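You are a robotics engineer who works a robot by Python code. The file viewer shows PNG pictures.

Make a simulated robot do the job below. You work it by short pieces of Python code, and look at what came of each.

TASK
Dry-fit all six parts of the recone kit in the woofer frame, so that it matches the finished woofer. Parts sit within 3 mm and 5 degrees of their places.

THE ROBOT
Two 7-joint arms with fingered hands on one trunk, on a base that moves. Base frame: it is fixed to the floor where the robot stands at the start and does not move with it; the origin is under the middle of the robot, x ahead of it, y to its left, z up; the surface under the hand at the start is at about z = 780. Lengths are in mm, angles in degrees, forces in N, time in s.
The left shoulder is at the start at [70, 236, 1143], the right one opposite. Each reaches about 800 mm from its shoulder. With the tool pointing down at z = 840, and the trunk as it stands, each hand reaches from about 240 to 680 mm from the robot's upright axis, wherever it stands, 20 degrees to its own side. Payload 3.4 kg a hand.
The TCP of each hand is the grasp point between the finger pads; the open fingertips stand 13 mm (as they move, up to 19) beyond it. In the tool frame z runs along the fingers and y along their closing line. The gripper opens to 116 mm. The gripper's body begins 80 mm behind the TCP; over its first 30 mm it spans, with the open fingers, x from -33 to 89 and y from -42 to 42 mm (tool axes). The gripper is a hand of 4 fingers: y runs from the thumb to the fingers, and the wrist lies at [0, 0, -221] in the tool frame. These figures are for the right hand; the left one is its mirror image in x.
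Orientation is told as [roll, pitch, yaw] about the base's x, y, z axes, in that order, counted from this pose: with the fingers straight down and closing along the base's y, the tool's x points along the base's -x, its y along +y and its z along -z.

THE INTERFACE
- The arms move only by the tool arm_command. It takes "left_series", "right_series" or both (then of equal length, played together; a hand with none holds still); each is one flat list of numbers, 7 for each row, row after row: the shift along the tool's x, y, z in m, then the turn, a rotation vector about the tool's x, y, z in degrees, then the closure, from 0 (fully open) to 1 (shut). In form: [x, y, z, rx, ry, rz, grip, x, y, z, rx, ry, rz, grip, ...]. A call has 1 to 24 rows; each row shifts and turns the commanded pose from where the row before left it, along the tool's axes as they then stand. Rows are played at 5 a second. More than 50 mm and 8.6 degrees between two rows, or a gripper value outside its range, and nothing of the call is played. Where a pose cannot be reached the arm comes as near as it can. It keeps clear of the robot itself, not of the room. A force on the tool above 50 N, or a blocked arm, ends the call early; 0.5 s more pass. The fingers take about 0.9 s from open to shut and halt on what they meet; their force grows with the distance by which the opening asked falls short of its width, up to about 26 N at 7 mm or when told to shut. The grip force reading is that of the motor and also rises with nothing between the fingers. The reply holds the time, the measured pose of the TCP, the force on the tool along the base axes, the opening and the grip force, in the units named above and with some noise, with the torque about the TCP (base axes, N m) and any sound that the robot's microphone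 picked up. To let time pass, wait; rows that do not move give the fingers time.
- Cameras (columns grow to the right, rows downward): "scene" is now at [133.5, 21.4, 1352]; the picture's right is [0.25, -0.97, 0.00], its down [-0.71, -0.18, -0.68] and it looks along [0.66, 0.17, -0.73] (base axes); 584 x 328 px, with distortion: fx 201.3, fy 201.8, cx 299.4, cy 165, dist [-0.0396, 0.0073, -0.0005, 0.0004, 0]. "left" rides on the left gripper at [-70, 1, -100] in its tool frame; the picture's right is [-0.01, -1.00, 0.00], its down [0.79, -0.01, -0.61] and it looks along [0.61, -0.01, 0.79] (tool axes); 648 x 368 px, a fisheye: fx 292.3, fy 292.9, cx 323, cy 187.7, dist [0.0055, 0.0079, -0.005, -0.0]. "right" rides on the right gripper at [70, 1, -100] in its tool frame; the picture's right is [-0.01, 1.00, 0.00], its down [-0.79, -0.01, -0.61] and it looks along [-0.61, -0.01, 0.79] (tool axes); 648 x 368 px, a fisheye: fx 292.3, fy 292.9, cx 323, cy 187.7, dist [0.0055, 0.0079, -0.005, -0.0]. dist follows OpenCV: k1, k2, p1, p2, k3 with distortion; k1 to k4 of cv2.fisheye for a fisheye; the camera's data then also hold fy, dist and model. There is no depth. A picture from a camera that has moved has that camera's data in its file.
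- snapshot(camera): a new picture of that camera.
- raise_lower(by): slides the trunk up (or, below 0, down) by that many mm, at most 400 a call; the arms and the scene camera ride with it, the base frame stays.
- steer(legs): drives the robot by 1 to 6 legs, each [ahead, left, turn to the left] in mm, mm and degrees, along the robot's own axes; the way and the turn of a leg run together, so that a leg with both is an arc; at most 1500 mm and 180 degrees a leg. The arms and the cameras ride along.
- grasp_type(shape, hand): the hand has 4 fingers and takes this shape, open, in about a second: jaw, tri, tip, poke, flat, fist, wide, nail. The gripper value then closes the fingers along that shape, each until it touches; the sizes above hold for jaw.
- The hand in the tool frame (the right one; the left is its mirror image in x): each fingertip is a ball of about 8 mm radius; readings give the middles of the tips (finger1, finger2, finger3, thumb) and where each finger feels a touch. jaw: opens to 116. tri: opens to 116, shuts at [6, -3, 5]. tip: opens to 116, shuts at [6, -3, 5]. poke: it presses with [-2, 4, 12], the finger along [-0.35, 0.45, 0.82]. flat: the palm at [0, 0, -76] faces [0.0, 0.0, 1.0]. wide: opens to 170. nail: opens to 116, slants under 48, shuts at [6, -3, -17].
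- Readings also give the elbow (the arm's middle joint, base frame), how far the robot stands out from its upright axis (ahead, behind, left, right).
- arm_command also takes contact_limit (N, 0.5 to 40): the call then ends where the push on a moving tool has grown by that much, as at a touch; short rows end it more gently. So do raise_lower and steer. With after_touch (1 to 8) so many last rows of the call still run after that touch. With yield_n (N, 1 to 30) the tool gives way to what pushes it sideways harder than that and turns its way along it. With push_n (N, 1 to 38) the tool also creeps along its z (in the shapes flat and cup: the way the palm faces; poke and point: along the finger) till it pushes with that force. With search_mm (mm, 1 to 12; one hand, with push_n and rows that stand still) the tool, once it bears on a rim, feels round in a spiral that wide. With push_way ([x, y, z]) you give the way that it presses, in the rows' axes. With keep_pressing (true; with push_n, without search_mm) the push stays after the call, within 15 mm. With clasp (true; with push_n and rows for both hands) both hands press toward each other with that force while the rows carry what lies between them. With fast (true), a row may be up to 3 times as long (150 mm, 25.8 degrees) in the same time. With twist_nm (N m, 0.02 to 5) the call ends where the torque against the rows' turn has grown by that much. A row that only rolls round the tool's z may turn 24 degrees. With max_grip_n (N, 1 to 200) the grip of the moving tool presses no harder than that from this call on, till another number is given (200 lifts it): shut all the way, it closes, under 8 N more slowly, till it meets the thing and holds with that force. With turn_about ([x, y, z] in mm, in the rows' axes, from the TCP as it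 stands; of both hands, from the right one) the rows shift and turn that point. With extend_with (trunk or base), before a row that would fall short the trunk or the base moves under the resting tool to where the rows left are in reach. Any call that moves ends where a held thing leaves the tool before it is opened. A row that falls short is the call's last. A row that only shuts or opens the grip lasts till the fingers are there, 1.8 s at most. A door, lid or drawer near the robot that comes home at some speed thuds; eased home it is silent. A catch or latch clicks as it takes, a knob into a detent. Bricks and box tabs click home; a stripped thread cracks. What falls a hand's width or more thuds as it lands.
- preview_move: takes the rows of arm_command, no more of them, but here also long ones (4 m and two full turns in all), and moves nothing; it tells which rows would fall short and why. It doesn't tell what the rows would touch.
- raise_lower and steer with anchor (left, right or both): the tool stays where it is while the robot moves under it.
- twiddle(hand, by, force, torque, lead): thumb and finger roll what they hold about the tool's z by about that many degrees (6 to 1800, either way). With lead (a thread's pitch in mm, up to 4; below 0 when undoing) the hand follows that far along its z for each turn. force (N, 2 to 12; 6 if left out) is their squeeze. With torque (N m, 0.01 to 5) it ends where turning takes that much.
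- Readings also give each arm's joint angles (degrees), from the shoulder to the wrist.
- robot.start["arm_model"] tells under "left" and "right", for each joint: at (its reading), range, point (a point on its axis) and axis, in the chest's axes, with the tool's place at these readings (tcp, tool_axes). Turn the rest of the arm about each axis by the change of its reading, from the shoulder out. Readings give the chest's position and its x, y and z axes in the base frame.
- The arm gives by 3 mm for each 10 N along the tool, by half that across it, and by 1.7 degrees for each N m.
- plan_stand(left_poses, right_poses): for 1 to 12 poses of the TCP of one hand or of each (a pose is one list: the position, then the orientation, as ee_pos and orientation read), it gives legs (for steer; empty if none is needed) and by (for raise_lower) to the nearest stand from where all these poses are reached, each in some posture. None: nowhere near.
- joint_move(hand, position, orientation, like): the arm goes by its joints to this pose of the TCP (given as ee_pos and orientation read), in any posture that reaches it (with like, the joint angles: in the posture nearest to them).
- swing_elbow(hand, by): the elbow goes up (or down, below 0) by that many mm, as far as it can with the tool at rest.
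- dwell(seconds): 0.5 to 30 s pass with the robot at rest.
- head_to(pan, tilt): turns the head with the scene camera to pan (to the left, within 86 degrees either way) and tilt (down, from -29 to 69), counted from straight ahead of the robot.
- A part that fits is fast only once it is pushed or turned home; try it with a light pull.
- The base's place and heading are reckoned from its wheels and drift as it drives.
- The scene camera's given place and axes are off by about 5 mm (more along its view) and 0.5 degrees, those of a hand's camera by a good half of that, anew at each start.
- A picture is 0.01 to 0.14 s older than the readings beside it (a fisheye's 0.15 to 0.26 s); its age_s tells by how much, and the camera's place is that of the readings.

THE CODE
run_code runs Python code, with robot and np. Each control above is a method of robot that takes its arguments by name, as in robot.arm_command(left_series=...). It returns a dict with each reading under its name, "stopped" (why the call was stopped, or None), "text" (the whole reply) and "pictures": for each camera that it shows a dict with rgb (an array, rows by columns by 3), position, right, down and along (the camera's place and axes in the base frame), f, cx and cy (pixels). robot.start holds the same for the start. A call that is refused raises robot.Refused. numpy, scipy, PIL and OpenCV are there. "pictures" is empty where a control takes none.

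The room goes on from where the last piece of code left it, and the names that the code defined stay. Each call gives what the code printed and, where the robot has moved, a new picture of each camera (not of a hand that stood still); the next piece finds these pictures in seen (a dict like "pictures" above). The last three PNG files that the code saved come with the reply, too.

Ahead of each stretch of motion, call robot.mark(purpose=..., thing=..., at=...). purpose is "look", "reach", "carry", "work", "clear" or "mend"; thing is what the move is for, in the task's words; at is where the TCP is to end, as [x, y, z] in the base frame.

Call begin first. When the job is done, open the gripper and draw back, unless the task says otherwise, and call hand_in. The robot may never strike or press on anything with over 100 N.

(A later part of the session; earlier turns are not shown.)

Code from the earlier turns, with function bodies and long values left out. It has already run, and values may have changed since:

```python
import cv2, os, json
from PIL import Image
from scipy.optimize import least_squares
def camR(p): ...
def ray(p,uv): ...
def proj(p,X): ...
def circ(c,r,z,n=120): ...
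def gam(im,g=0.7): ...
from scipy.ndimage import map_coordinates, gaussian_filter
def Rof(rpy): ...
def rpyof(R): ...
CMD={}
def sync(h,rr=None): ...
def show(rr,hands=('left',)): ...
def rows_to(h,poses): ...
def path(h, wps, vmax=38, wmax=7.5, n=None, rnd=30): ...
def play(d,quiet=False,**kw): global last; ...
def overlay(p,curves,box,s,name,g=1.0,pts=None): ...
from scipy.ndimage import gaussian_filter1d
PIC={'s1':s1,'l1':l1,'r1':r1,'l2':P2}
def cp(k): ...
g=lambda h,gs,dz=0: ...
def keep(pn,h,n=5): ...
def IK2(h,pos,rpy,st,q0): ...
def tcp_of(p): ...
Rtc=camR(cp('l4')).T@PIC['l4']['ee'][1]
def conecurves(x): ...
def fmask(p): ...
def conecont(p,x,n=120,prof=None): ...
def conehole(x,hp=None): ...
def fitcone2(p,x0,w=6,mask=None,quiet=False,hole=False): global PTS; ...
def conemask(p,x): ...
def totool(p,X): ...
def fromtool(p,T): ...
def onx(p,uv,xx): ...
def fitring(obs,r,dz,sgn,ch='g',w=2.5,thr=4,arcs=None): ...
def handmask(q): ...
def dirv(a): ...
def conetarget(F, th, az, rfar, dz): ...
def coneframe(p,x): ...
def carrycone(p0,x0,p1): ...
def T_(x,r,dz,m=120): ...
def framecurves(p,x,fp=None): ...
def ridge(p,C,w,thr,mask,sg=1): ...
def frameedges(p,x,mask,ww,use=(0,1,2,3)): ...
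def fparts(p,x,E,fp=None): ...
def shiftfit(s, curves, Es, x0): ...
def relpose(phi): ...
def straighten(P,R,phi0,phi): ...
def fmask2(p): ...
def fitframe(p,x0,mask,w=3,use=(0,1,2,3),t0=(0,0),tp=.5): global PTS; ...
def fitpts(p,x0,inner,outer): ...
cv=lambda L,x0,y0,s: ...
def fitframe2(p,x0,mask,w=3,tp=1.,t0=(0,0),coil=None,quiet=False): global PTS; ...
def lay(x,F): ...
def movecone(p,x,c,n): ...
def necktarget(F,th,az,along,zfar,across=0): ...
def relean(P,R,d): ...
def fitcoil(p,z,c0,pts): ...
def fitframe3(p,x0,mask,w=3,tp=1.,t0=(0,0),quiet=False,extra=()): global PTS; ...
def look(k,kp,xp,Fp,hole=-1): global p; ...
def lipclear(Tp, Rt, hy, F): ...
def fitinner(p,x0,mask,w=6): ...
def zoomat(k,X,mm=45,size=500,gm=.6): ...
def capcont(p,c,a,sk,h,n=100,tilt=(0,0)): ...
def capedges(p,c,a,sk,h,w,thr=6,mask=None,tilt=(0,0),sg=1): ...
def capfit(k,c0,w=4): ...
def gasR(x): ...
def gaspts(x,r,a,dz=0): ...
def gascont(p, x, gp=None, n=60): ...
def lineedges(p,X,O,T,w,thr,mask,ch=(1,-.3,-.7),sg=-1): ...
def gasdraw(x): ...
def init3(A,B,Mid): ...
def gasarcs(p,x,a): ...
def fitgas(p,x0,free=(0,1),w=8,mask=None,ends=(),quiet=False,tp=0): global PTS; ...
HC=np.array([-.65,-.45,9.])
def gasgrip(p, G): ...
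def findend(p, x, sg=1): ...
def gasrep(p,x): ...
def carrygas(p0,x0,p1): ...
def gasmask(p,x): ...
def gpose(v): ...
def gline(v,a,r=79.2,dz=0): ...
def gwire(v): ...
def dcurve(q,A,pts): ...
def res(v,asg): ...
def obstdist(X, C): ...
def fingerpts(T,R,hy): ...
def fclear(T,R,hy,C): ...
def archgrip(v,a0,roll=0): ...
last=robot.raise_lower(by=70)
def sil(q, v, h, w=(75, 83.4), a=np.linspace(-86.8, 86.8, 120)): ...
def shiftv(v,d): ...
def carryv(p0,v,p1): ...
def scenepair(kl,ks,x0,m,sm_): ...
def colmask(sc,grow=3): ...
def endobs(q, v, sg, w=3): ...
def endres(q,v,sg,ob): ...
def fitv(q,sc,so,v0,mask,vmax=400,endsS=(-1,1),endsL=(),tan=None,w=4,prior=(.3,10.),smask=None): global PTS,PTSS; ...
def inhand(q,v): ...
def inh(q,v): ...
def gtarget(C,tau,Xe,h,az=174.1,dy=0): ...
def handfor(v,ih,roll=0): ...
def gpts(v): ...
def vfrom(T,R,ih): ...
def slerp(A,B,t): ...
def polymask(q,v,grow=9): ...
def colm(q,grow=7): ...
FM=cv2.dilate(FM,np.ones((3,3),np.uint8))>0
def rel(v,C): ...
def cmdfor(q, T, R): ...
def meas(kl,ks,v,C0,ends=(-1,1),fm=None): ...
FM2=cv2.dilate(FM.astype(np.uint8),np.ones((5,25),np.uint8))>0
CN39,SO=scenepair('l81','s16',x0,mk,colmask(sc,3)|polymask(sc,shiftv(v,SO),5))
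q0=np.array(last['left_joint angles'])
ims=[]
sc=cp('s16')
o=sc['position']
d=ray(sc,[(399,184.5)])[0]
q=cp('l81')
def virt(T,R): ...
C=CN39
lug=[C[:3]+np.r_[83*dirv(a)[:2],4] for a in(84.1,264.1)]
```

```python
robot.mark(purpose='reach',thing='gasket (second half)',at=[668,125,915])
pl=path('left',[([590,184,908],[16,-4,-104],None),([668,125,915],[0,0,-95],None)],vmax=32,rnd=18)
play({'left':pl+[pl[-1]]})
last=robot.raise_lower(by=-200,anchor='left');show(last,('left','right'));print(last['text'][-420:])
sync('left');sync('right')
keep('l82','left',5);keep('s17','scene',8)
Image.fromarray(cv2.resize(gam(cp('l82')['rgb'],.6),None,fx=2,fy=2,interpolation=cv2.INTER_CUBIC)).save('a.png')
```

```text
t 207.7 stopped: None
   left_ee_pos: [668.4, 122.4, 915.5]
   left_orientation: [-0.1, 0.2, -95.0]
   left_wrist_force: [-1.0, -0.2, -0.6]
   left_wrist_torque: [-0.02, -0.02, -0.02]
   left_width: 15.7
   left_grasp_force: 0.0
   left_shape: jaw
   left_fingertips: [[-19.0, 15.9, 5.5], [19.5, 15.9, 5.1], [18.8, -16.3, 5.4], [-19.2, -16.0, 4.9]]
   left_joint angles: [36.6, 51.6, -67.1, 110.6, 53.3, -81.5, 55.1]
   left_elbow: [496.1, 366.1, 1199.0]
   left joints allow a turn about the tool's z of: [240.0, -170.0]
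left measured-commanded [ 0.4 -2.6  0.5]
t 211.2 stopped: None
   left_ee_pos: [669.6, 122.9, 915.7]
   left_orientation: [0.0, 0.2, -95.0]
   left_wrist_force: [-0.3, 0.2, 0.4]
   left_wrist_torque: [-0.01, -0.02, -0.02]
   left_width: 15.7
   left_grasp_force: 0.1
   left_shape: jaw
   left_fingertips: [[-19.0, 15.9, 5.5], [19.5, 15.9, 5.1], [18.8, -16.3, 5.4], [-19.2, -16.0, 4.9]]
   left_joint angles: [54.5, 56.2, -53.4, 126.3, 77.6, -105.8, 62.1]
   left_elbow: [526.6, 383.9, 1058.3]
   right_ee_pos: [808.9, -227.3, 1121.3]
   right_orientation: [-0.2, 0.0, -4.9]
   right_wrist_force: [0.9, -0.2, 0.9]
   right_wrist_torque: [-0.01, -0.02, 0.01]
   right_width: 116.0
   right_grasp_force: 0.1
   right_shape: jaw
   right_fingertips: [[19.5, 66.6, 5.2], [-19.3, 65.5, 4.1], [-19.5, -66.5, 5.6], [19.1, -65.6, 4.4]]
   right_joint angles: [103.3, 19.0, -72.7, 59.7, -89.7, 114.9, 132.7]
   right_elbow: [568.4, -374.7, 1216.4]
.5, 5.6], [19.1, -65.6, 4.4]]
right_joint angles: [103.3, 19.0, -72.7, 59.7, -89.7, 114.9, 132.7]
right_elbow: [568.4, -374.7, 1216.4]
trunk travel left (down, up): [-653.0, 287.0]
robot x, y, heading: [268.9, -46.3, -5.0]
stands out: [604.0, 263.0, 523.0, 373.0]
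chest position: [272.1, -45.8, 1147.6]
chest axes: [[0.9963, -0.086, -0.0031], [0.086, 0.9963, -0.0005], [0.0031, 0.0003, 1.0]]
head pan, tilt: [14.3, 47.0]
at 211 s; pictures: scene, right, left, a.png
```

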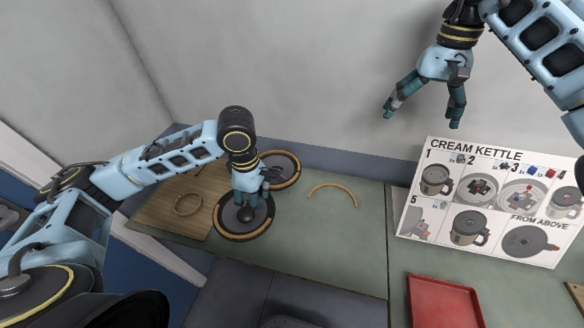

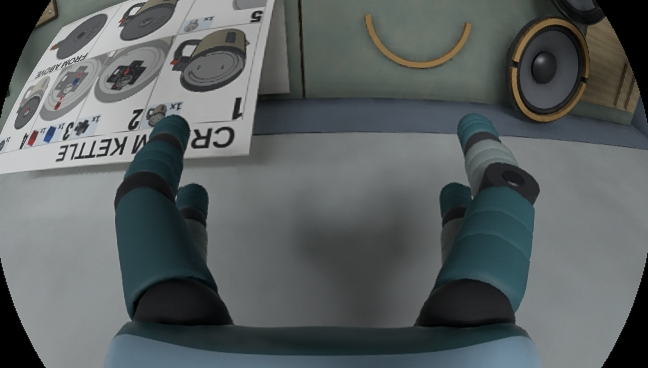

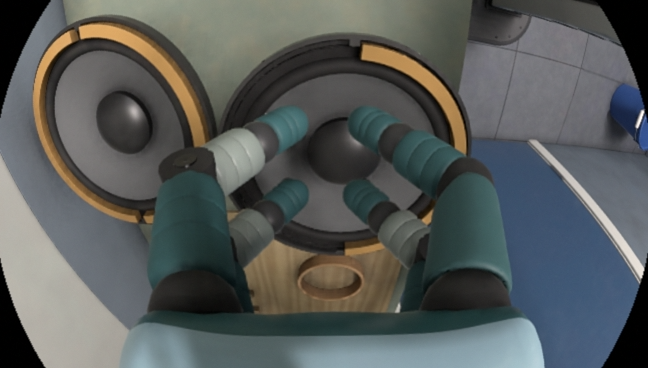

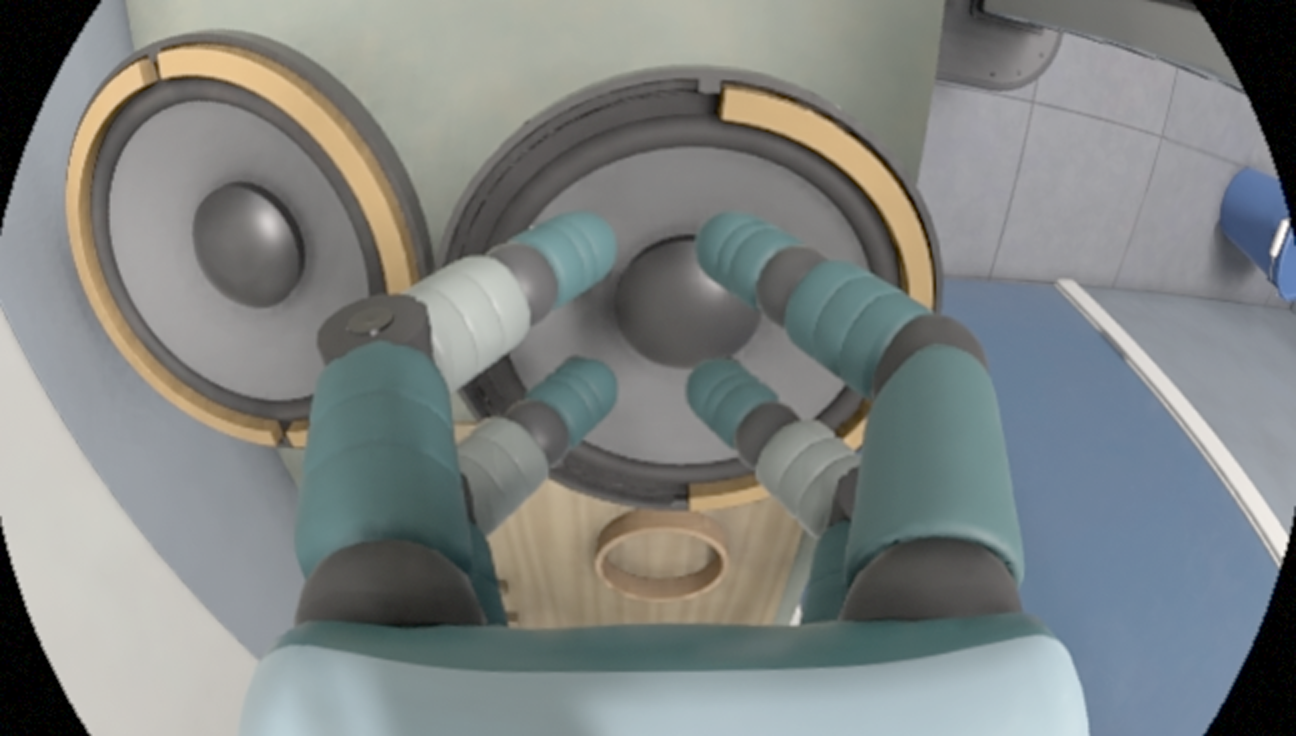

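```python
q=cp('l82');q['cmd']=PIC['l82']['cmd']
a_=q['rgb'].astype(float);teal=cv2.dilate((((a_[...,2]-a_[...,0]>14)&(a_[...,1]-a_[...,0]>14))).astype(np.uint8),np.ones((5,5),np.uint8))>0
FM3=np.zeros((368,648),np.uint8)
for P in [[(620,240),(600,208),(560,212),(500,245),(460,255),(405,290),(350,297),(315,330),(290,560),(240,720),(510,720),(480,540),(550,480),(620,400),(605,358),(570,355),(515,405),(460,440),(455,395),(530,330),(610,275)],[(695,240),(720,208),(760,214),(820,250),(870,270),(930,315),(985,350),(1025,560),(1090,720),(800,720),(805,540),(750,480),(683,400),(700,358),(730,355),(790,410),(855,450),(870,400),(785,340),(700,270)]]:
    cv2.fillPoly(FM3,[np.array(cv(P,0,0,2)).round().astype(np.int32)],1)
FM3=cv2.dilate(FM3,np.ones((3,3),np.uint8))>0
CN40=fitinner(q,np.r_[660,163,850,0,0],FM3,6)
G1=fitgas(q,np.r_[CN40[:3]+[0,0,8.2],174.1,0,0],free=(0,1),w=3,mask=FM3);print('g1 offset',G1[:3]-CN40[:3],findend(q,G1,1),findend(q,G1,-1))
G1z=fitgas(q,G1,free=(0,1,2),w=2,mask=FM3);print(G1z[:3]-CN40[:3])
FW=fitinner(q,np.r_[831,116,851,0,0],FM3,8);print('finished-frame',FW[:3]-CN40[:3],np.hypot(*(FW[:2]-CN40[:2])))
def lugbox(C,az):
    u=np.r_[dirv(az)[:2],0];t=np.r_[dirv(az+90)[:2],0];s_=np.linspace(0,1,12)[:,None];c=C[:3]+[0,0,4.2]
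    P=[c+u*85-3*t,c+u*81-3*t,c+u*81+3*t,c+u*85+3*t];return np.vstack([P[i]*(1-s_)+P[i+1]*s_ for i in range(3)])
overlay(q,[gasdraw(G1),lugbox(CN40,264.1),lugbox(CN40,84.1),circ(CN40,85,CN40[2]+4.2,300)],(320,20,400,80),12,'a.png',.6)
overlay(q,[gasdraw(G1),lugbox(CN40,264.1),lugbox(CN40,84.1),circ(CN40,85,CN40[2]+4.2,300)],(305,220,385,270),12,'b.png',.6)
overlay(q,[circ(FW,83.4,FW[2]+8.2,200),circ(FW,75,FW[2]+8.2,200),circ(FW,88.1,FW[2]+4.2,200),circ(CN40,88.1,CN40[2]+4.2,200),circ(CN40,26.83,CN40[2]-15.3),circ(FW,26.83,FW[2]-15.3)],(20,5,420,240),3,'c.png',.6)
sc=cp('s17');G2s=fitgas(sc,np.r_[772,-84,786.5,-3.2,0,0],w=2);print(findend(sc,G2s,1),findend(sc,G2s,-1))
```

```text
inner [658.44 163.36 852.22  -0.29   0.23] 112 0.06
  gasket [658.11 163.77 860.42 174.1    0.     0.  ] 89 0.28 middle [579.33 171.91 860.42] sd [0.07 0.09]
g1 offset [-0.33  0.42  8.2 ] (np.float64(0.8749999999999787), 6, np.float64(0.09999999999999432)) (np.float64(0.14999999999997726), 6, np.float64(0.15000000000000568))
  gasket [657.96 163.93 860.21 174.1    0.     0.  ] 90 0.29 middle [579.18 172.07 860.21] sd [0.16 0.15 0.24]
[-0.48  0.57  7.99]
  inner [829.08 117.44 851.68  -0.16   0.2 ] 164 0.06
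finished-frame [170.64 -45.92  -0.54] 176.7106983039587
  gasket [771.23 -85.43 786.5   -3.2    0.     0.  ] 180 0.06 middle [850.31 -89.85 786.5 ] sd [0.14 0.13]
(np.float64(3.1749999999999687), 6, np.float64(1.1499999999999915)) (np.float64(-2.1750000000000114), 6, np.float64(1.2499999999999858))
at 211 s; pictures: a.png, b.png, c.png
```

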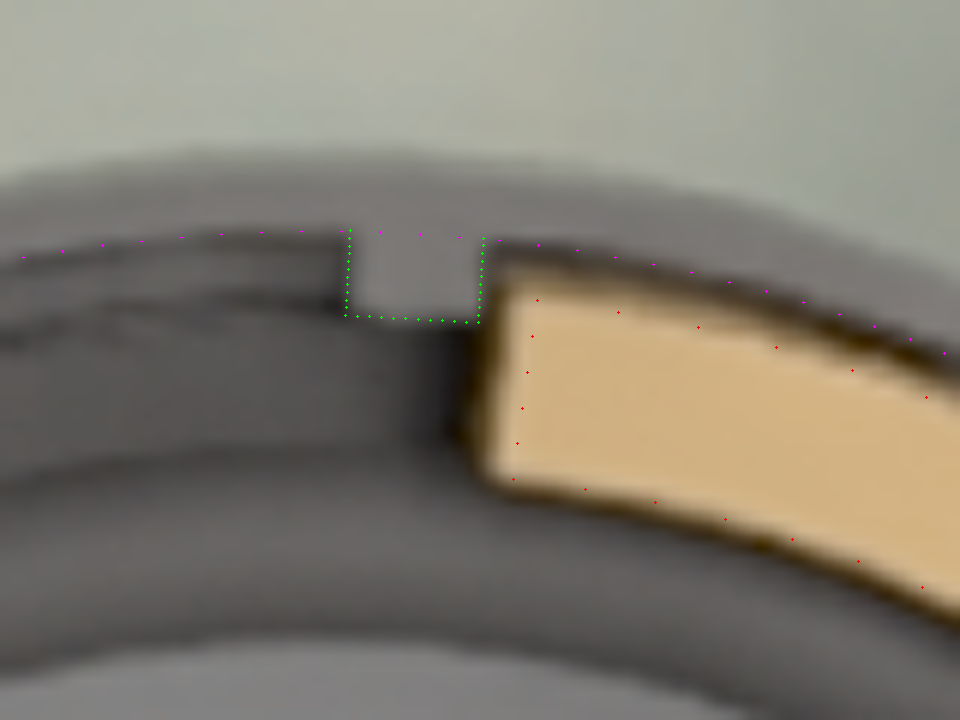

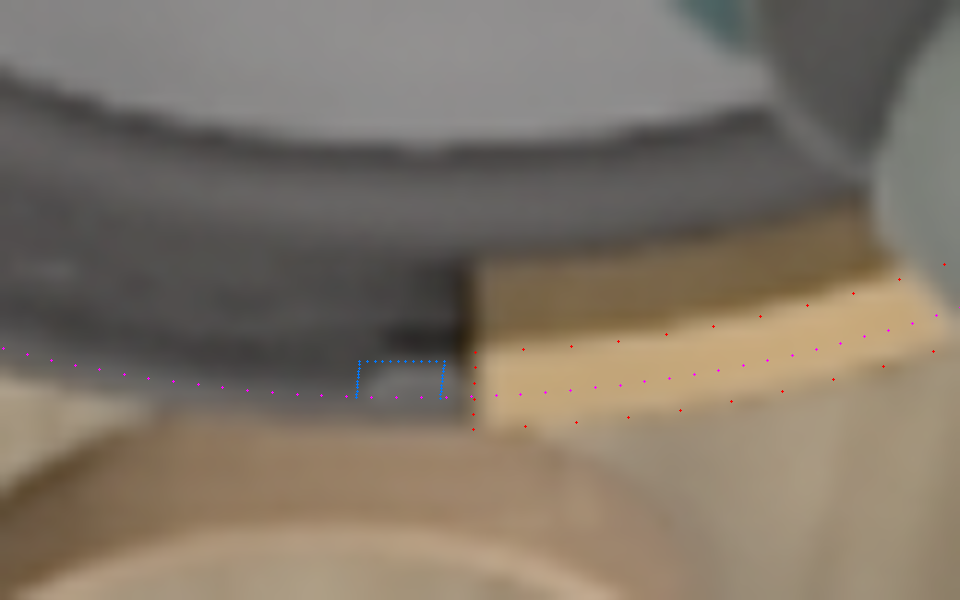

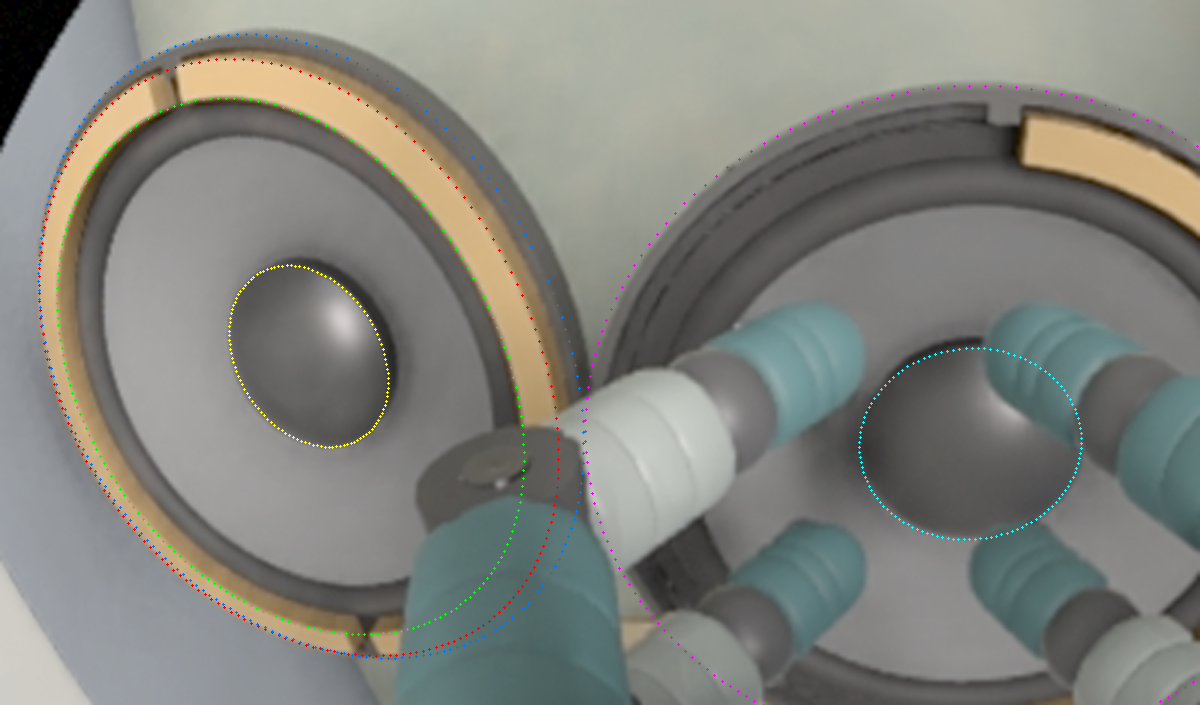

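```python
gh=1-(2*16.5-16)/116
pl=path('left',[([785,-15,897],[0,0,-94],None),([845,-86,828],[0,0,-93.2],gh)],vmax=36,rnd=40)
t=robot.preview_move(left_series=rows_to('left',pl))['text'];print(t)
if 'every row is in reach' in t:
    robot.mark(purpose='reach',thing='gasket (second half)',at=[845,-86,828])
    play({'left':pl+[pl[-1]]*3},quiet=False);print(last['text'][-330:])
    keep('l83','left',5);keep('s18','scene',5)
    q=cp('l83');q['cmd']=PIC['l83']['cmd']
    G2=fitgas(q,np.r_[772,-84,785,-3.2,0,0],free=(0,1),w=12,mask=FM3)
    G2z=fitgas(q,G2,free=(0,1,2),w=2,mask=FM3);print(findend(q,G2z,1),findend(q,G2z,-1),tcp_of(q))
    overlay(q,[gasdraw(G2z)],(150,0,648,320),2,'a.png',.7)
```

```text
every row is in reach
left fingertips at the last pose, as now bent (base frame): [[860.0, -105.0, 822.0], [862.0, -67.0, 822.0], [830.0, -65.0, 822.0], [828.0, -103.0, 822.0]]
t 214.8 stopped: None
   left_ee_pos: [846.0, -84.7, 829.4]
   left_orientation: [0.0, -0.1, -92.9]
   left_wrist_force: [0.3, -0.1, 0.4]
   left_mean force: [0.21, -0.2, -0.01]
   left_wrist_torque: [0.04, -0.01, 0.03]
   left_width: 16.0
   left_grasp_force: 0.1
   left_shape: jaw
   left_fingertips: [[-18.8, 16.7, 5.3], [19.5, 15.9, 5.1], [18.8, -16.3, 5.4], [-19.2, -16.0, 4.9]]
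   left_joint angles: [72.2, -2.2, -72.3, 42.5, 64.7, -88.5, 44.3]
   left_elbow: [614.8, 120.4, 1069.1]
   left joints allow a turn about the tool's z of: [210.0, -130.0]
left measured-commanded [1.  1.3 1.4]
 turn about the tool's z of: [210.0, -130.0]
trunk travel left (down, up): [-653.0, 287.0]
robot x, y, heading: [268.9, -46.3, -5.0]
stands out: [633.0, 263.0, 293.0, 375.0]
chest position: [273.2, -49.3, 1146.1]
chest axes: [[0.9963, -0.086, -0.0037], [0.086, 0.9963, 0.0005], [0.0036, -0.0008, 1.0]]
head pan, tilt: [14.3, 47.0]
  gasket [768.72 -83.04 785.    -3.2    0.     0.  ] 97 0.14 middle [847.79 -87.46 785.  ] sd [0.03 0.05]
  gasket [768.78 -82.57 783.43  -3.2    0.     0.  ] 101 0.15 middle [847.86 -86.99 783.43] sd [0.03 0.11 0.36]
(np.float64(-1.450000000000017), 6, np.float64(3.0999999999999943)) (0, 0, 0) [843.74 -84.91 828.97]
at 215 s; pictures: scene, left, a.png
```

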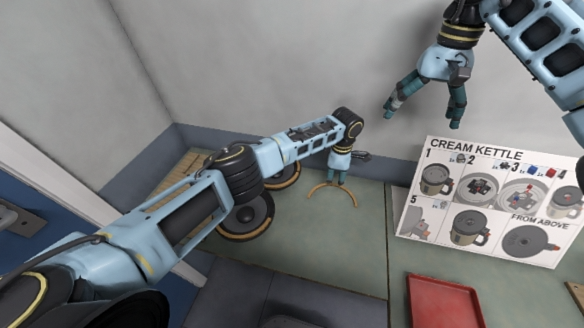

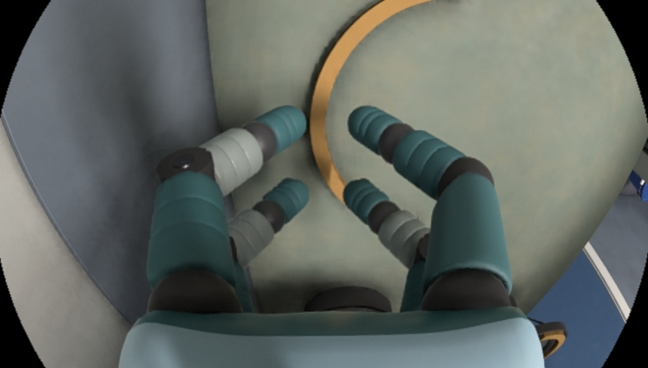

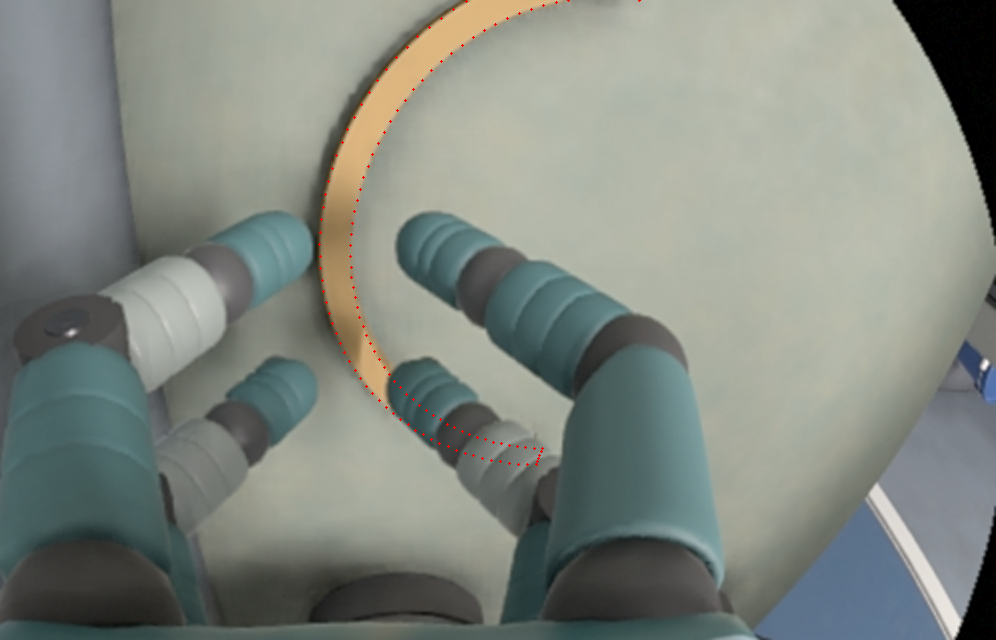

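```python
keep('r3','right',6);r3=cp('r3')
Gr=fitgas(r3,np.r_[770,-84,786,-3,0,0],free=(0,1),w=8);Gr=fitgas(r3,Gr,free=(0,1,2),w=2);e1,e2=findend(r3,Gr,1),findend(r3,Gr,-1);print(e1,e2,'az',Gr[3]+(e1[0]+e2[0])/2)
def wallaz(p,z,ys,mask=None):
    o=[];im=p['rgb'].astype(float);d=(im[...,2]-im[...,1])/np.maximum(im.mean(2),20)*100
    for y in ys:
        xs=np.arange(895,935,.25)+(y+87)*.085;U=proj(p,np.c_[xs,0*xs+y,0*xs+z])
        if U.min()<2:continue
        F=gaussian_filter1d(map_coordinates(d,[U[:,1],U[:,0]],order=1),6,order=1);i=F.argmax();o.append((y,xs[i],F[i]))
    o=np.array(o);s=least_squares(lambda v:v[0]+v[1]*(o[:,0]+87)-o[:,1],[912,.08],loss='cauchy',f_scale=.5);print('  wall x at -87: %.1f  az %.2f'%(s.x[0],-np.degrees(np.arctan(s.x[1]))),len(o),np.median(np.abs(s.fun)).round(2));return s.x
wallaz(r3,Gr[2]-8.2,np.arange(-260,-110,3));wallaz(q,G2z[2]-8.2,np.r_[np.arange(-160,-60,2)]);wallaz(cp('l67'),775,np.arange(-200,-20,3));wallaz(cp('s17'),778.3,np.arange(-240,0,3));wallaz(cp('l82'),780,np.arange(40,330,3))
overlay(r3,[gasdraw(Gr)],(350,0,490,110),6,'a.png',.7)
```

```text
gasket [771.55 -84.68 786.    -3.     0.     0.  ] 128 0.12 middle [850.65 -88.83 786.  ] sd [0.09 0.09]
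  gasket [771.76 -84.5  785.08  -3.     0.     0.  ] 129 0.12 middle [850.85 -88.64 785.08] sd [0.31 0.28 1.22]
(np.float64(-0.3750000000000213), 6, np.float64(0.20000000000000284)) (np.float64(-0.1500000000000199), 6, np.float64(0.25)) az -3.2625000000000206
  wall x at -87: 910.8  az -4.23 50 0.27
  wall x at -87: 907.1  az -4.05 48 0.12
  wall x at -87: 915.3  az -4.43 60 0.16
  wall x at -87: 909.9  az -4.06 80 0.96
  wall x at -87: 918.5  az -2.73 97 8.36
at 215 s; pictures: a.png
```

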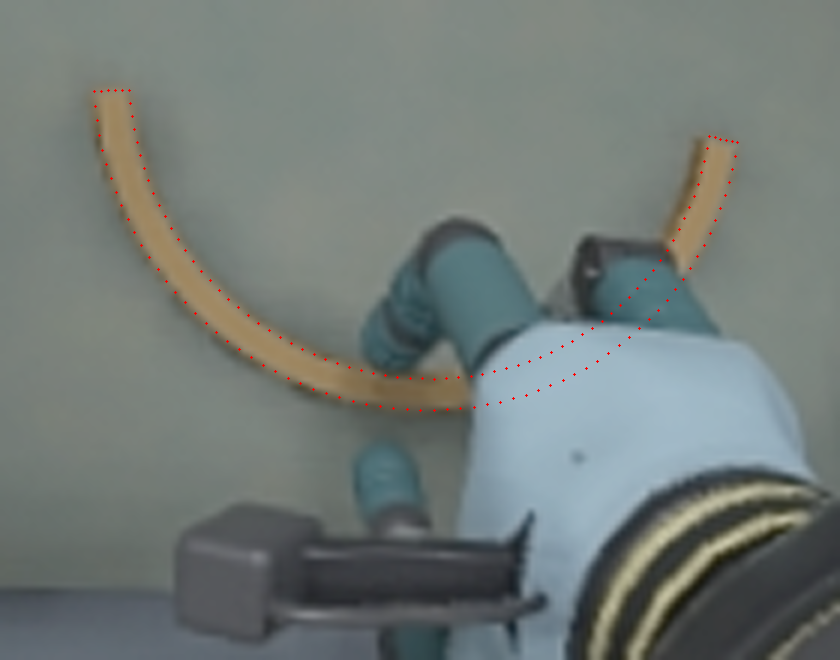

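```python
G2=np.r_[G2z[:3],-3.1,0,0]
def gg(p,G,up=0):
    Rn=Rof([0,0,G[3]-90]);Tn=gaspts(G,76.85,0)[0]-Rn@HC+[0,0,up];return cmdfor(p,Tn,Rn)
P,Rc=gg(q,G2,4.);print(P,rpyof(Rc),CMD['left']['p'])
robot.mark(purpose='reach',thing='gasket (second half)',at=[float(x) for x in P-[0,0,3]])
pl=path('left',[(P,rpyof(Rc),None)],n=5)
play({'left':pl+[pl[-1]]*2})
keep('l84','left',5);keep('r4','right',4);q=cp('l84');q['cmd']=PIC['l84']['cmd']
G2=fitgas(q,G2,free=(0,1),w=8,mask=FM3);G2z=fitgas(q,G2,free=(0,1,2),w=2,mask=FM3);gasrep(q,G2);gasrep(q,G2z)
print(gg(q,G2z)[0]-CMD['left']['p'],rpyof(gg(q,G2z)[1]),rpyof(CMD['left']['R']))
overlay(q,[gasdraw(G2z)],(150,0,500,280),3,'a.png',.7)
```

```text
[847.26 -87.19 795.46] [  0.04   0.06 -93.42] [845. -86. 828.]
t 217.1 stopped: None
   left_ee_pos: [847.6, -85.9, 794.9]
   left_orientation: [-0.1, -0.2, -93.5]
   left_wrist_force: [-0.3, 0.2, 0.9]
   left_mean force: [-0.2, 0.11, -0.11]
   left_wrist_torque: [-0.03, -0.02, 0.0]
   left_width: 16.0
   left_grasp_force: 0.1
   left_shape: jaw
   left_fingertips: [[-18.8, 16.7, 5.3], [19.5, 15.9, 5.1], [18.8, -16.3, 5.4], [-19.2, -16.0, 4.9]]
   left_joint angles: [70.2, -6.3, -72.9, 33.7, 63.3, -83.8, 40.0]
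   left_elbow: [608.0, 100.8, 1062.7]
   left joints allow a turn about the tool's z of: [210.0, -130.0]
left measured-commanded [ 0.34  1.29 -0.56]
  gasket [768.71 -83.63 783.43  -3.1    0.     0.  ] 121 0.19 middle [847.79 -87.91 783.43] sd [0.03 0.04]
  gasket [768.69 -83.36 782.41  -3.1    0.     0.  ] 120 0.11 middle [847.77 -87.64 782.41] sd [0.02 0.04 0.1 ]
  in tool: centre [ -1.37 -77.83  10.47] grip pt [-0.94 -0.98 10.25] normal [  0.11  -0.16 -57.3 ] axis [ 0.32 57.3  -0.16]
  in tool: centre [ -1.11 -77.86  11.49] grip pt [-0.68 -1.01 11.27] normal [  0.11  -0.16 -57.3 ] axis [ 0.32 57.3  -0.16]
[-0.6   0.03 -2.27] [  0.21  -0.05 -93.1 ] [  0.04   0.06 -93.42]
at 217 s; pictures: scene, left, a.png
```

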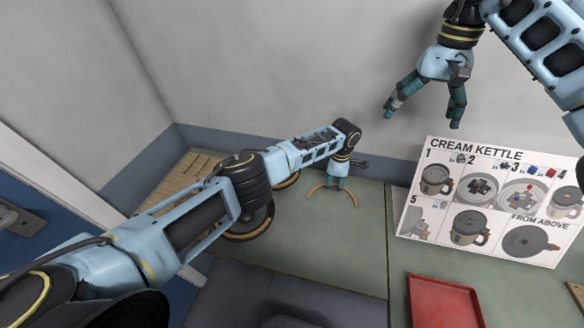

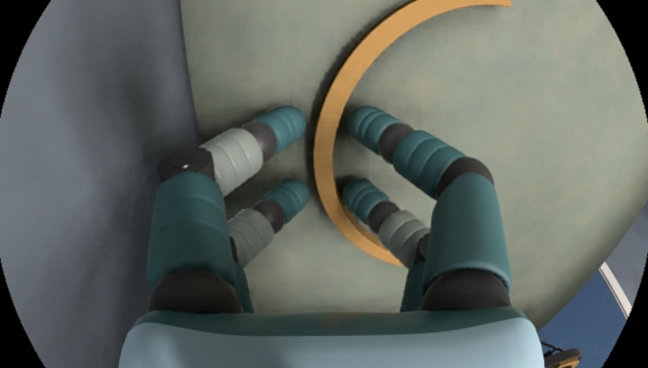

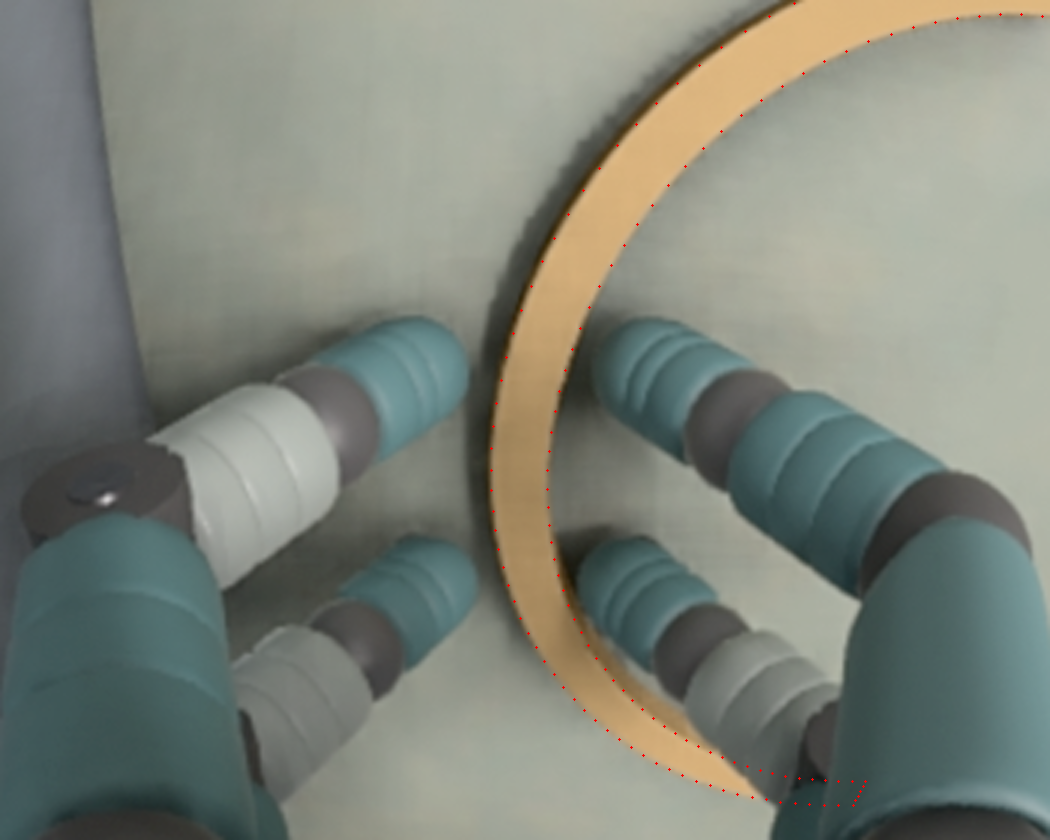

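```python
print(findend(q,G2z,-1))
pl=g('left',[gh,gh,gh,.97,.97,.97])
play({'left':pl},push_n=6,max_grip_n=5)
sync('left');CMD['left']['g']=.97
keep('l85','left',5);keep('r5','right',4);q=cp('l85');q['cmd']=PIC['l85']['cmd']
G2b=fitgas(q,G2z,free=(0,1,2),w=4,mask=FM|FM3);gasrep(q,G2b);print(findend(q,G2b,-1))
overlay(q,[gasdraw(G2b)],(200,0,540,280),3,'a.png',.7)
```

```text
(np.float64(-0.05000000000001137), 1, np.float64(0.0))
t 218.8 stopped: None
   left_ee_pos: [846.7, -86.0, 794.0]
   left_orientation: [-0.1, -0.2, -93.5]
   left_wrist_force: [0.0, -0.3, 3.7]
   left_mean force: [0.15, 0.23, 4.88]
   left_wrist_torque: [-0.06, 0.0, 0.04]
   left_width: 6.6
   left_grasp_force: 4.9
   left_shape: jaw
   left_fingertips: [[-19.2, 11.1, 3.7], [19.0, 10.1, 3.8], [18.9, -10.4, 3.9], [-18.7, -9.9, 5.0]]
   left_touch: [[-17.1, 6.0, 6.6], [17.1, 4.7, 6.1], [18.5, -6.2, 8.4], [-18.6, -6.3, 8.3]]
   left_joint angles: [70.1, -6.6, -72.7, 33.1, 63.2, -83.7, 39.7]
   left_elbow: [607.5, 102.6, 1063.9]
   left joints allow a turn about the tool's z of: [210.0, -130.0]
left measured-commanded [-0.56  1.19 -1.46]
  gasket [768.2  -83.84 783.15  -3.1    0.     0.  ] 96 0.1 middle [847.28 -88.12 783.15] sd [0.03 0.05 0.11]
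  in tool: centre [ -1.39 -77.05  10.51] grip pt [-0.86 -0.2  10.31] normal [  0.09  -0.15 -57.3 ] axis [ 0.39 57.3  -0.15]
(0, 0, 0)
at 219 s; pictures: scene, left, a.png
```

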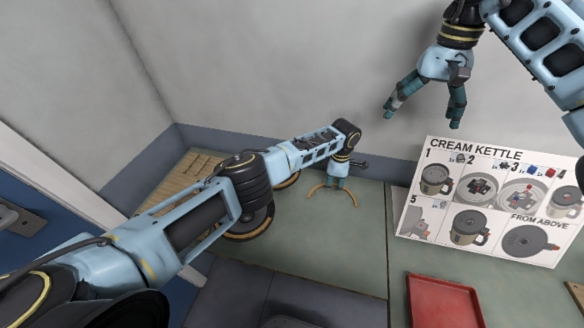

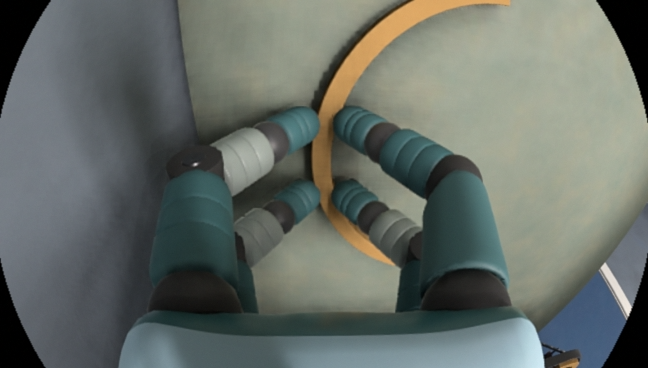

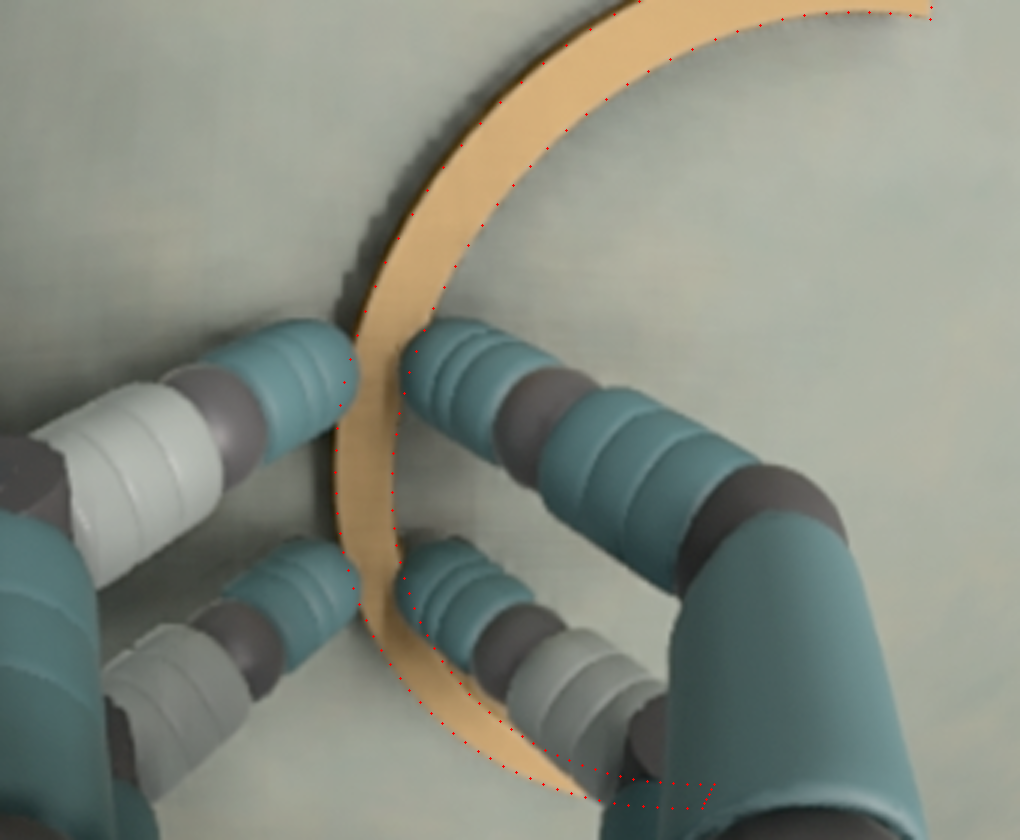

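```python
play({'left':g('left',[.97]*4)},push_n=9,max_grip_n=2)
sync('left');CMD['left']['g']=.97
keep('l86','left',5);q=cp('l86');q['cmd']=PIC['l86']['cmd']
G2b=fitgas(q,G2b,free=(0,1,2),w=4,mask=FM|FM3);gasrep(q,G2b)
overlay(q,[gasdraw(G2b)],(200,0,540,280),3,'a.png',.7)
```

```text
t 220.1 stopped: None
   left_ee_pos: [846.6, -86.0, 793.8]
   left_orientation: [0.0, -0.2, -93.5]
   left_wrist_force: [-0.3, -0.4, 9.1]
   left_mean force: [-0.2, -0.3, 7.3]
   left_wrist_torque: [-0.05, -0.02, 0.0]
   left_width: 8.7
   left_grasp_force: 1.8
   left_shape: jaw
   left_fingertips: [[-19.2, 11.1, 3.7], [19.3, 11.4, 4.0], [18.9, -10.4, 3.9], [-18.7, -9.9, 5.0]]
   left_touch: [[-17.8, 8.7, 9.9], [18.0, 6.8, 7.9], [19.8, -6.4, 7.9], [-16.7, -8.4, 10.1]]
   left_joint angles: [70.0, -6.6, -72.7, 33.2, 63.1, -83.5, 39.8]
   left_elbow: [606.8, 99.2, 1060.3]
   left joints allow a turn about the tool's z of: [210.0, -130.0]
left measured-commanded [-0.1  0.  -0.2]
  gasket [769.77 -82.92 782.64  -3.1    0.     0.  ] 97 0.13 middle [848.86 -87.2  782.64] sd [0.03 0.05 0.11]
  in tool: centre [ -0.93 -76.93  10.08] grip pt [-0.46 -0.08 10.07] normal [  0.06  -0.   -57.3 ] axis [ 0.35 57.3  -0.  ]
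at 220 s; pictures: scene, a.png
```

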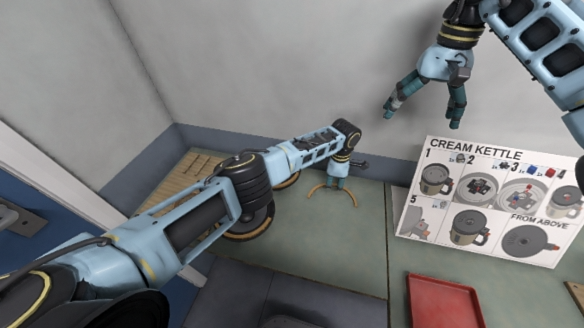

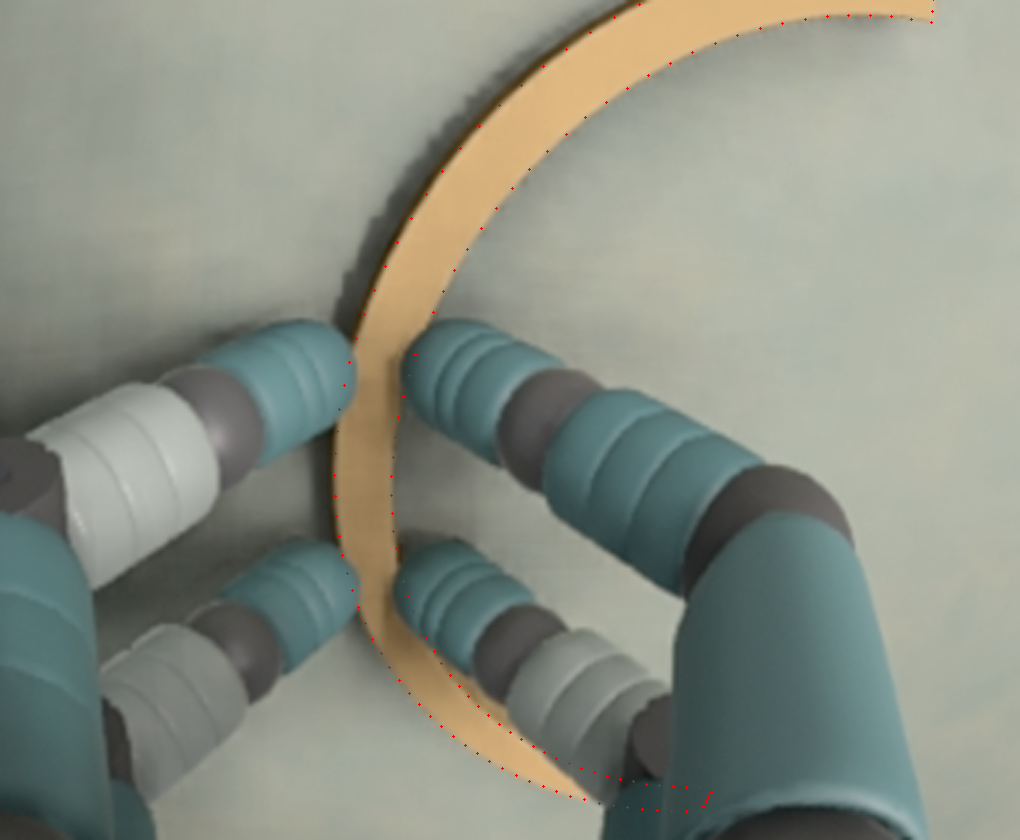

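```python
robot.mark(purpose='carry',thing='gasket (second half)',at=[737,155,878])
p0=CMD['left']['p'].copy();Rk=CMD['left']['R'].copy();t0=last['time']
play({'left':[(p0+d,Rk,.97) for d in([0,0,5.],[-.5,.5,15],[-1.5,2,24])]})
keep('l87','left',3);qn=cp('l87');qn['cmd']=PIC['l87']['cmd']
x=carrygas(q,G2b,qn);G2c=fitgas(qn,x,free=(0,1,2,4,5),w=6,mask=FM|FM3);gasrep(qn,G2c)
overlay(qn,[gasdraw(G2c),gasdraw(x)],(200,0,540,280),3,'a.png',.7)
```

```text
t 221.2 stopped: None
   left_ee_pos: [847.5, -83.7, 813.7]
   left_orientation: [0.0, -0.2, -93.5]
   left_wrist_force: [-0.8, 0.0, -0.2]
   left_wrist_torque: [-0.02, -0.01, 0.0]
   left_width: 7.6
   left_grasp_force: 1.9
   left_shape: jaw
   left_fingertips: [[-19.2, 11.1, 3.7], [19.3, 11.4, 4.0], [18.4, -11.0, 4.3], [-19.1, -10.5, 4.4]]
   left_touch: [[-16.9, 5.3, 5.9], [17.4, 3.2, 5.7], [20.5, -4.4, 6.0], [-19.8, -3.7, 6.2]]
   left_joint angles: [70.9, -3.5, -71.8, 39.6, 63.2, -86.9, 42.3]
   left_elbow: [613.3, 117.4, 1064.6]
   left joints allow a turn about the tool's z of: [210.0, -130.0]
left measured-commanded [ 2.4  0.3 -4.1]
  gasket [768.77 -80.48 803.69  -2.99  -0.1    1.44] 96 0.09 middle [847.84 -84.62 801.7 ] sd [0.04 0.06 0.41 0.13 0.3 ]
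  in tool: centre [ -1.03 -76.99   8.78] grip pt [-0.56 -0.16 10.55] normal [  0.33   1.32 -57.28] axis [ 0.35 57.28  1.32]
at 221 s; pictures: scene, left, a.png
```

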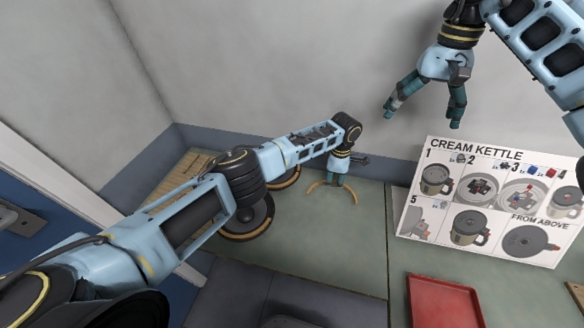

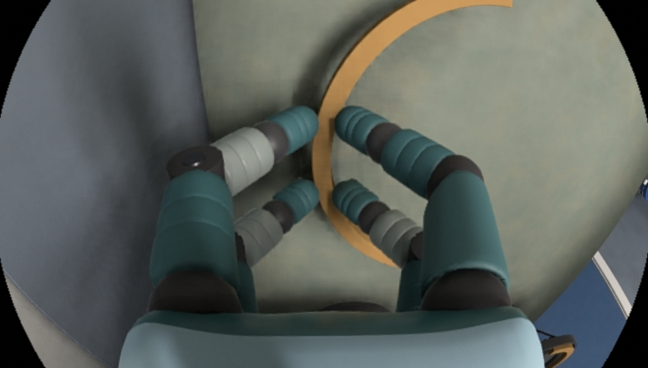

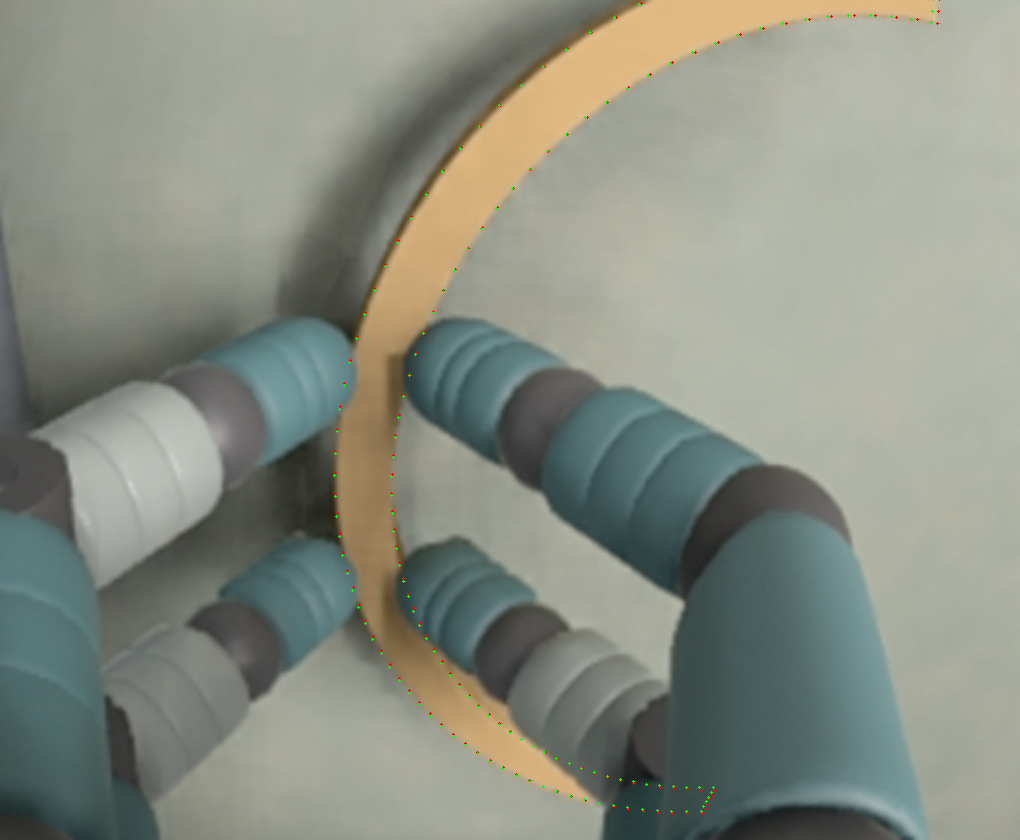

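```python
q=qn;C=CN40;AZ=-5.65
Rq=camR(q)@Rtc;cT=totool(q,G2c[:3])[0];cT[2]=10.5
Rn=Rof([0,0,rpyof(Rq)[2]+AZ-G2c[3]]);Tn=C[:3]+[0,0,8.2+18]-Rn@cT
p82=cp('l82');off=PIC['l82']['ee'][0]-tcp_of(p82);print(Tn,rpyof(Rn),off,PIC['l87']['ee'][0]-tcp_of(q))
Pn=Tn+[1,0,.5];yn=rpyof(Rn)[2]
pl=path('left',[([832,-72,885],[0,0,-93.8],None),([805,-15,905],[0,0,-94.5],None),(Pn+[8,-22,12],[0,0,yn],None),(Pn,[0,0,yn],None)],vmax=42,rnd=22)
xs=G2c.copy()
for p_,R_,_ in pl:
    c=p_+R_@cT;X=np.vstack([gaspts(np.r_[c,AZ,0,0],r_,np.linspace(-87,87,60),-8.2) for r_ in(75,83.4)]);dfw=np.hypot(*(X[:,:2]-FW[:2]).T).min()-88;print(p_.round(0),'bottom',X[0,2].round(0),'gap to finished rim',dfw.round(0),'to frame',(np.hypot(*(X[:,:2]-C[:2]).T).min()-88).round(0))
t=robot.preview_move(left_series=rows_to('left',pl))['text'];print(t)
```

```text
[735.11 156.32 888.92] [  0.   0. -96.] [ 0.6  -0.91 -2.21] [1.8  0.28 1.39]
[843. -82. 828.] bottom 809.0 gap to finished rim 34.0 to frame 112.0
[837. -77. 857.] bottom 838.0 gap to finished rim 31.0 to frame 104.0
[827. -61. 888.] bottom 869.0 gap to finished rim 20.0 to frame 85.0
[811. -28. 900.] bottom 882.0 gap to finished rim -2.0 to frame 48.0
[795.   9. 904.] bottom 886.0 gap to finished rim -20.0 to frame 10.0
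[780.  47. 904.] bottom 885.0 gap to finished rim -30.0 to frame -24.0
[765.  84. 903.] bottom 884.0 gap to finished rim -28.0 to frame -47.0
[749. 122. 901.] bottom 883.0 gap to finished rim -15.0 to frame -41.0
[739. 148. 894.] bottom 875.0 gap to finished rim -1.0 to frame -20.0
[736. 156. 889.] bottom 871.0 gap to finished rim 4.0 to frame -13.0
every row is in reach
left fingertips at the last pose, as now bent (base frame): [[745.0, 135.0, 882.0], [749.0, 173.0, 882.0], [727.0, 175.0, 882.0], [723.0, 138.0, 882.0]]
at 221 s; pictures: scene
```

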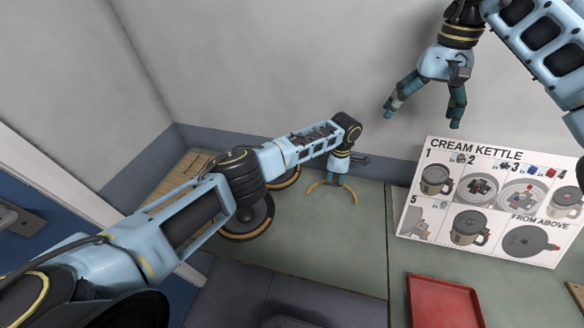

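```python
play({'left':pl+[pl[-1]]*1})
keep('l88','left',3);keep('s19','scene',4);qn=cp('l88');qn['cmd']=PIC['l88']['cmd']
x=carrygas(q,G2c,qn)
overlay(qn,[gasdraw(x),conecont(qn,CN40)[0]],(180,0,560,280),3,'a.png',.7)
```

```text
t 224.6 stopped: None
   left_ee_pos: [735.6, 154.3, 886.8]
   left_orientation: [0.1, 0.3, -95.7]
   left_wrist_force: [0.9, -0.3, -0.8]
   left_wrist_torque: [-0.01, 0.0, -0.01]
   left_width: 6.8
   left_grasp_force: 2.4
   left_shape: jaw
   left_fingertips: [[-19.2, 11.1, 3.7], [19.3, 11.4, 4.0], [19.5, -10.8, 4.7], [-19.1, -10.5, 4.4]]
   left_touch: [[-16.6, 5.1, 5.6], [17.6, 4.1, 5.7], [20.4, -3.8, 6.4], [-20.6, -3.5, 5.5]]
   left_joint angles: [59.2, 56.2, -60.1, 110.9, 75.1, -99.1, 48.3]
   left_elbow: [532.2, 382.6, 1069.6]
   left joints allow a turn about the tool's z of: [220.0, -130.0]
left measured-commanded [-0.51 -2.02 -2.62]
at 225 s; pictures: scene, left, a.png
```

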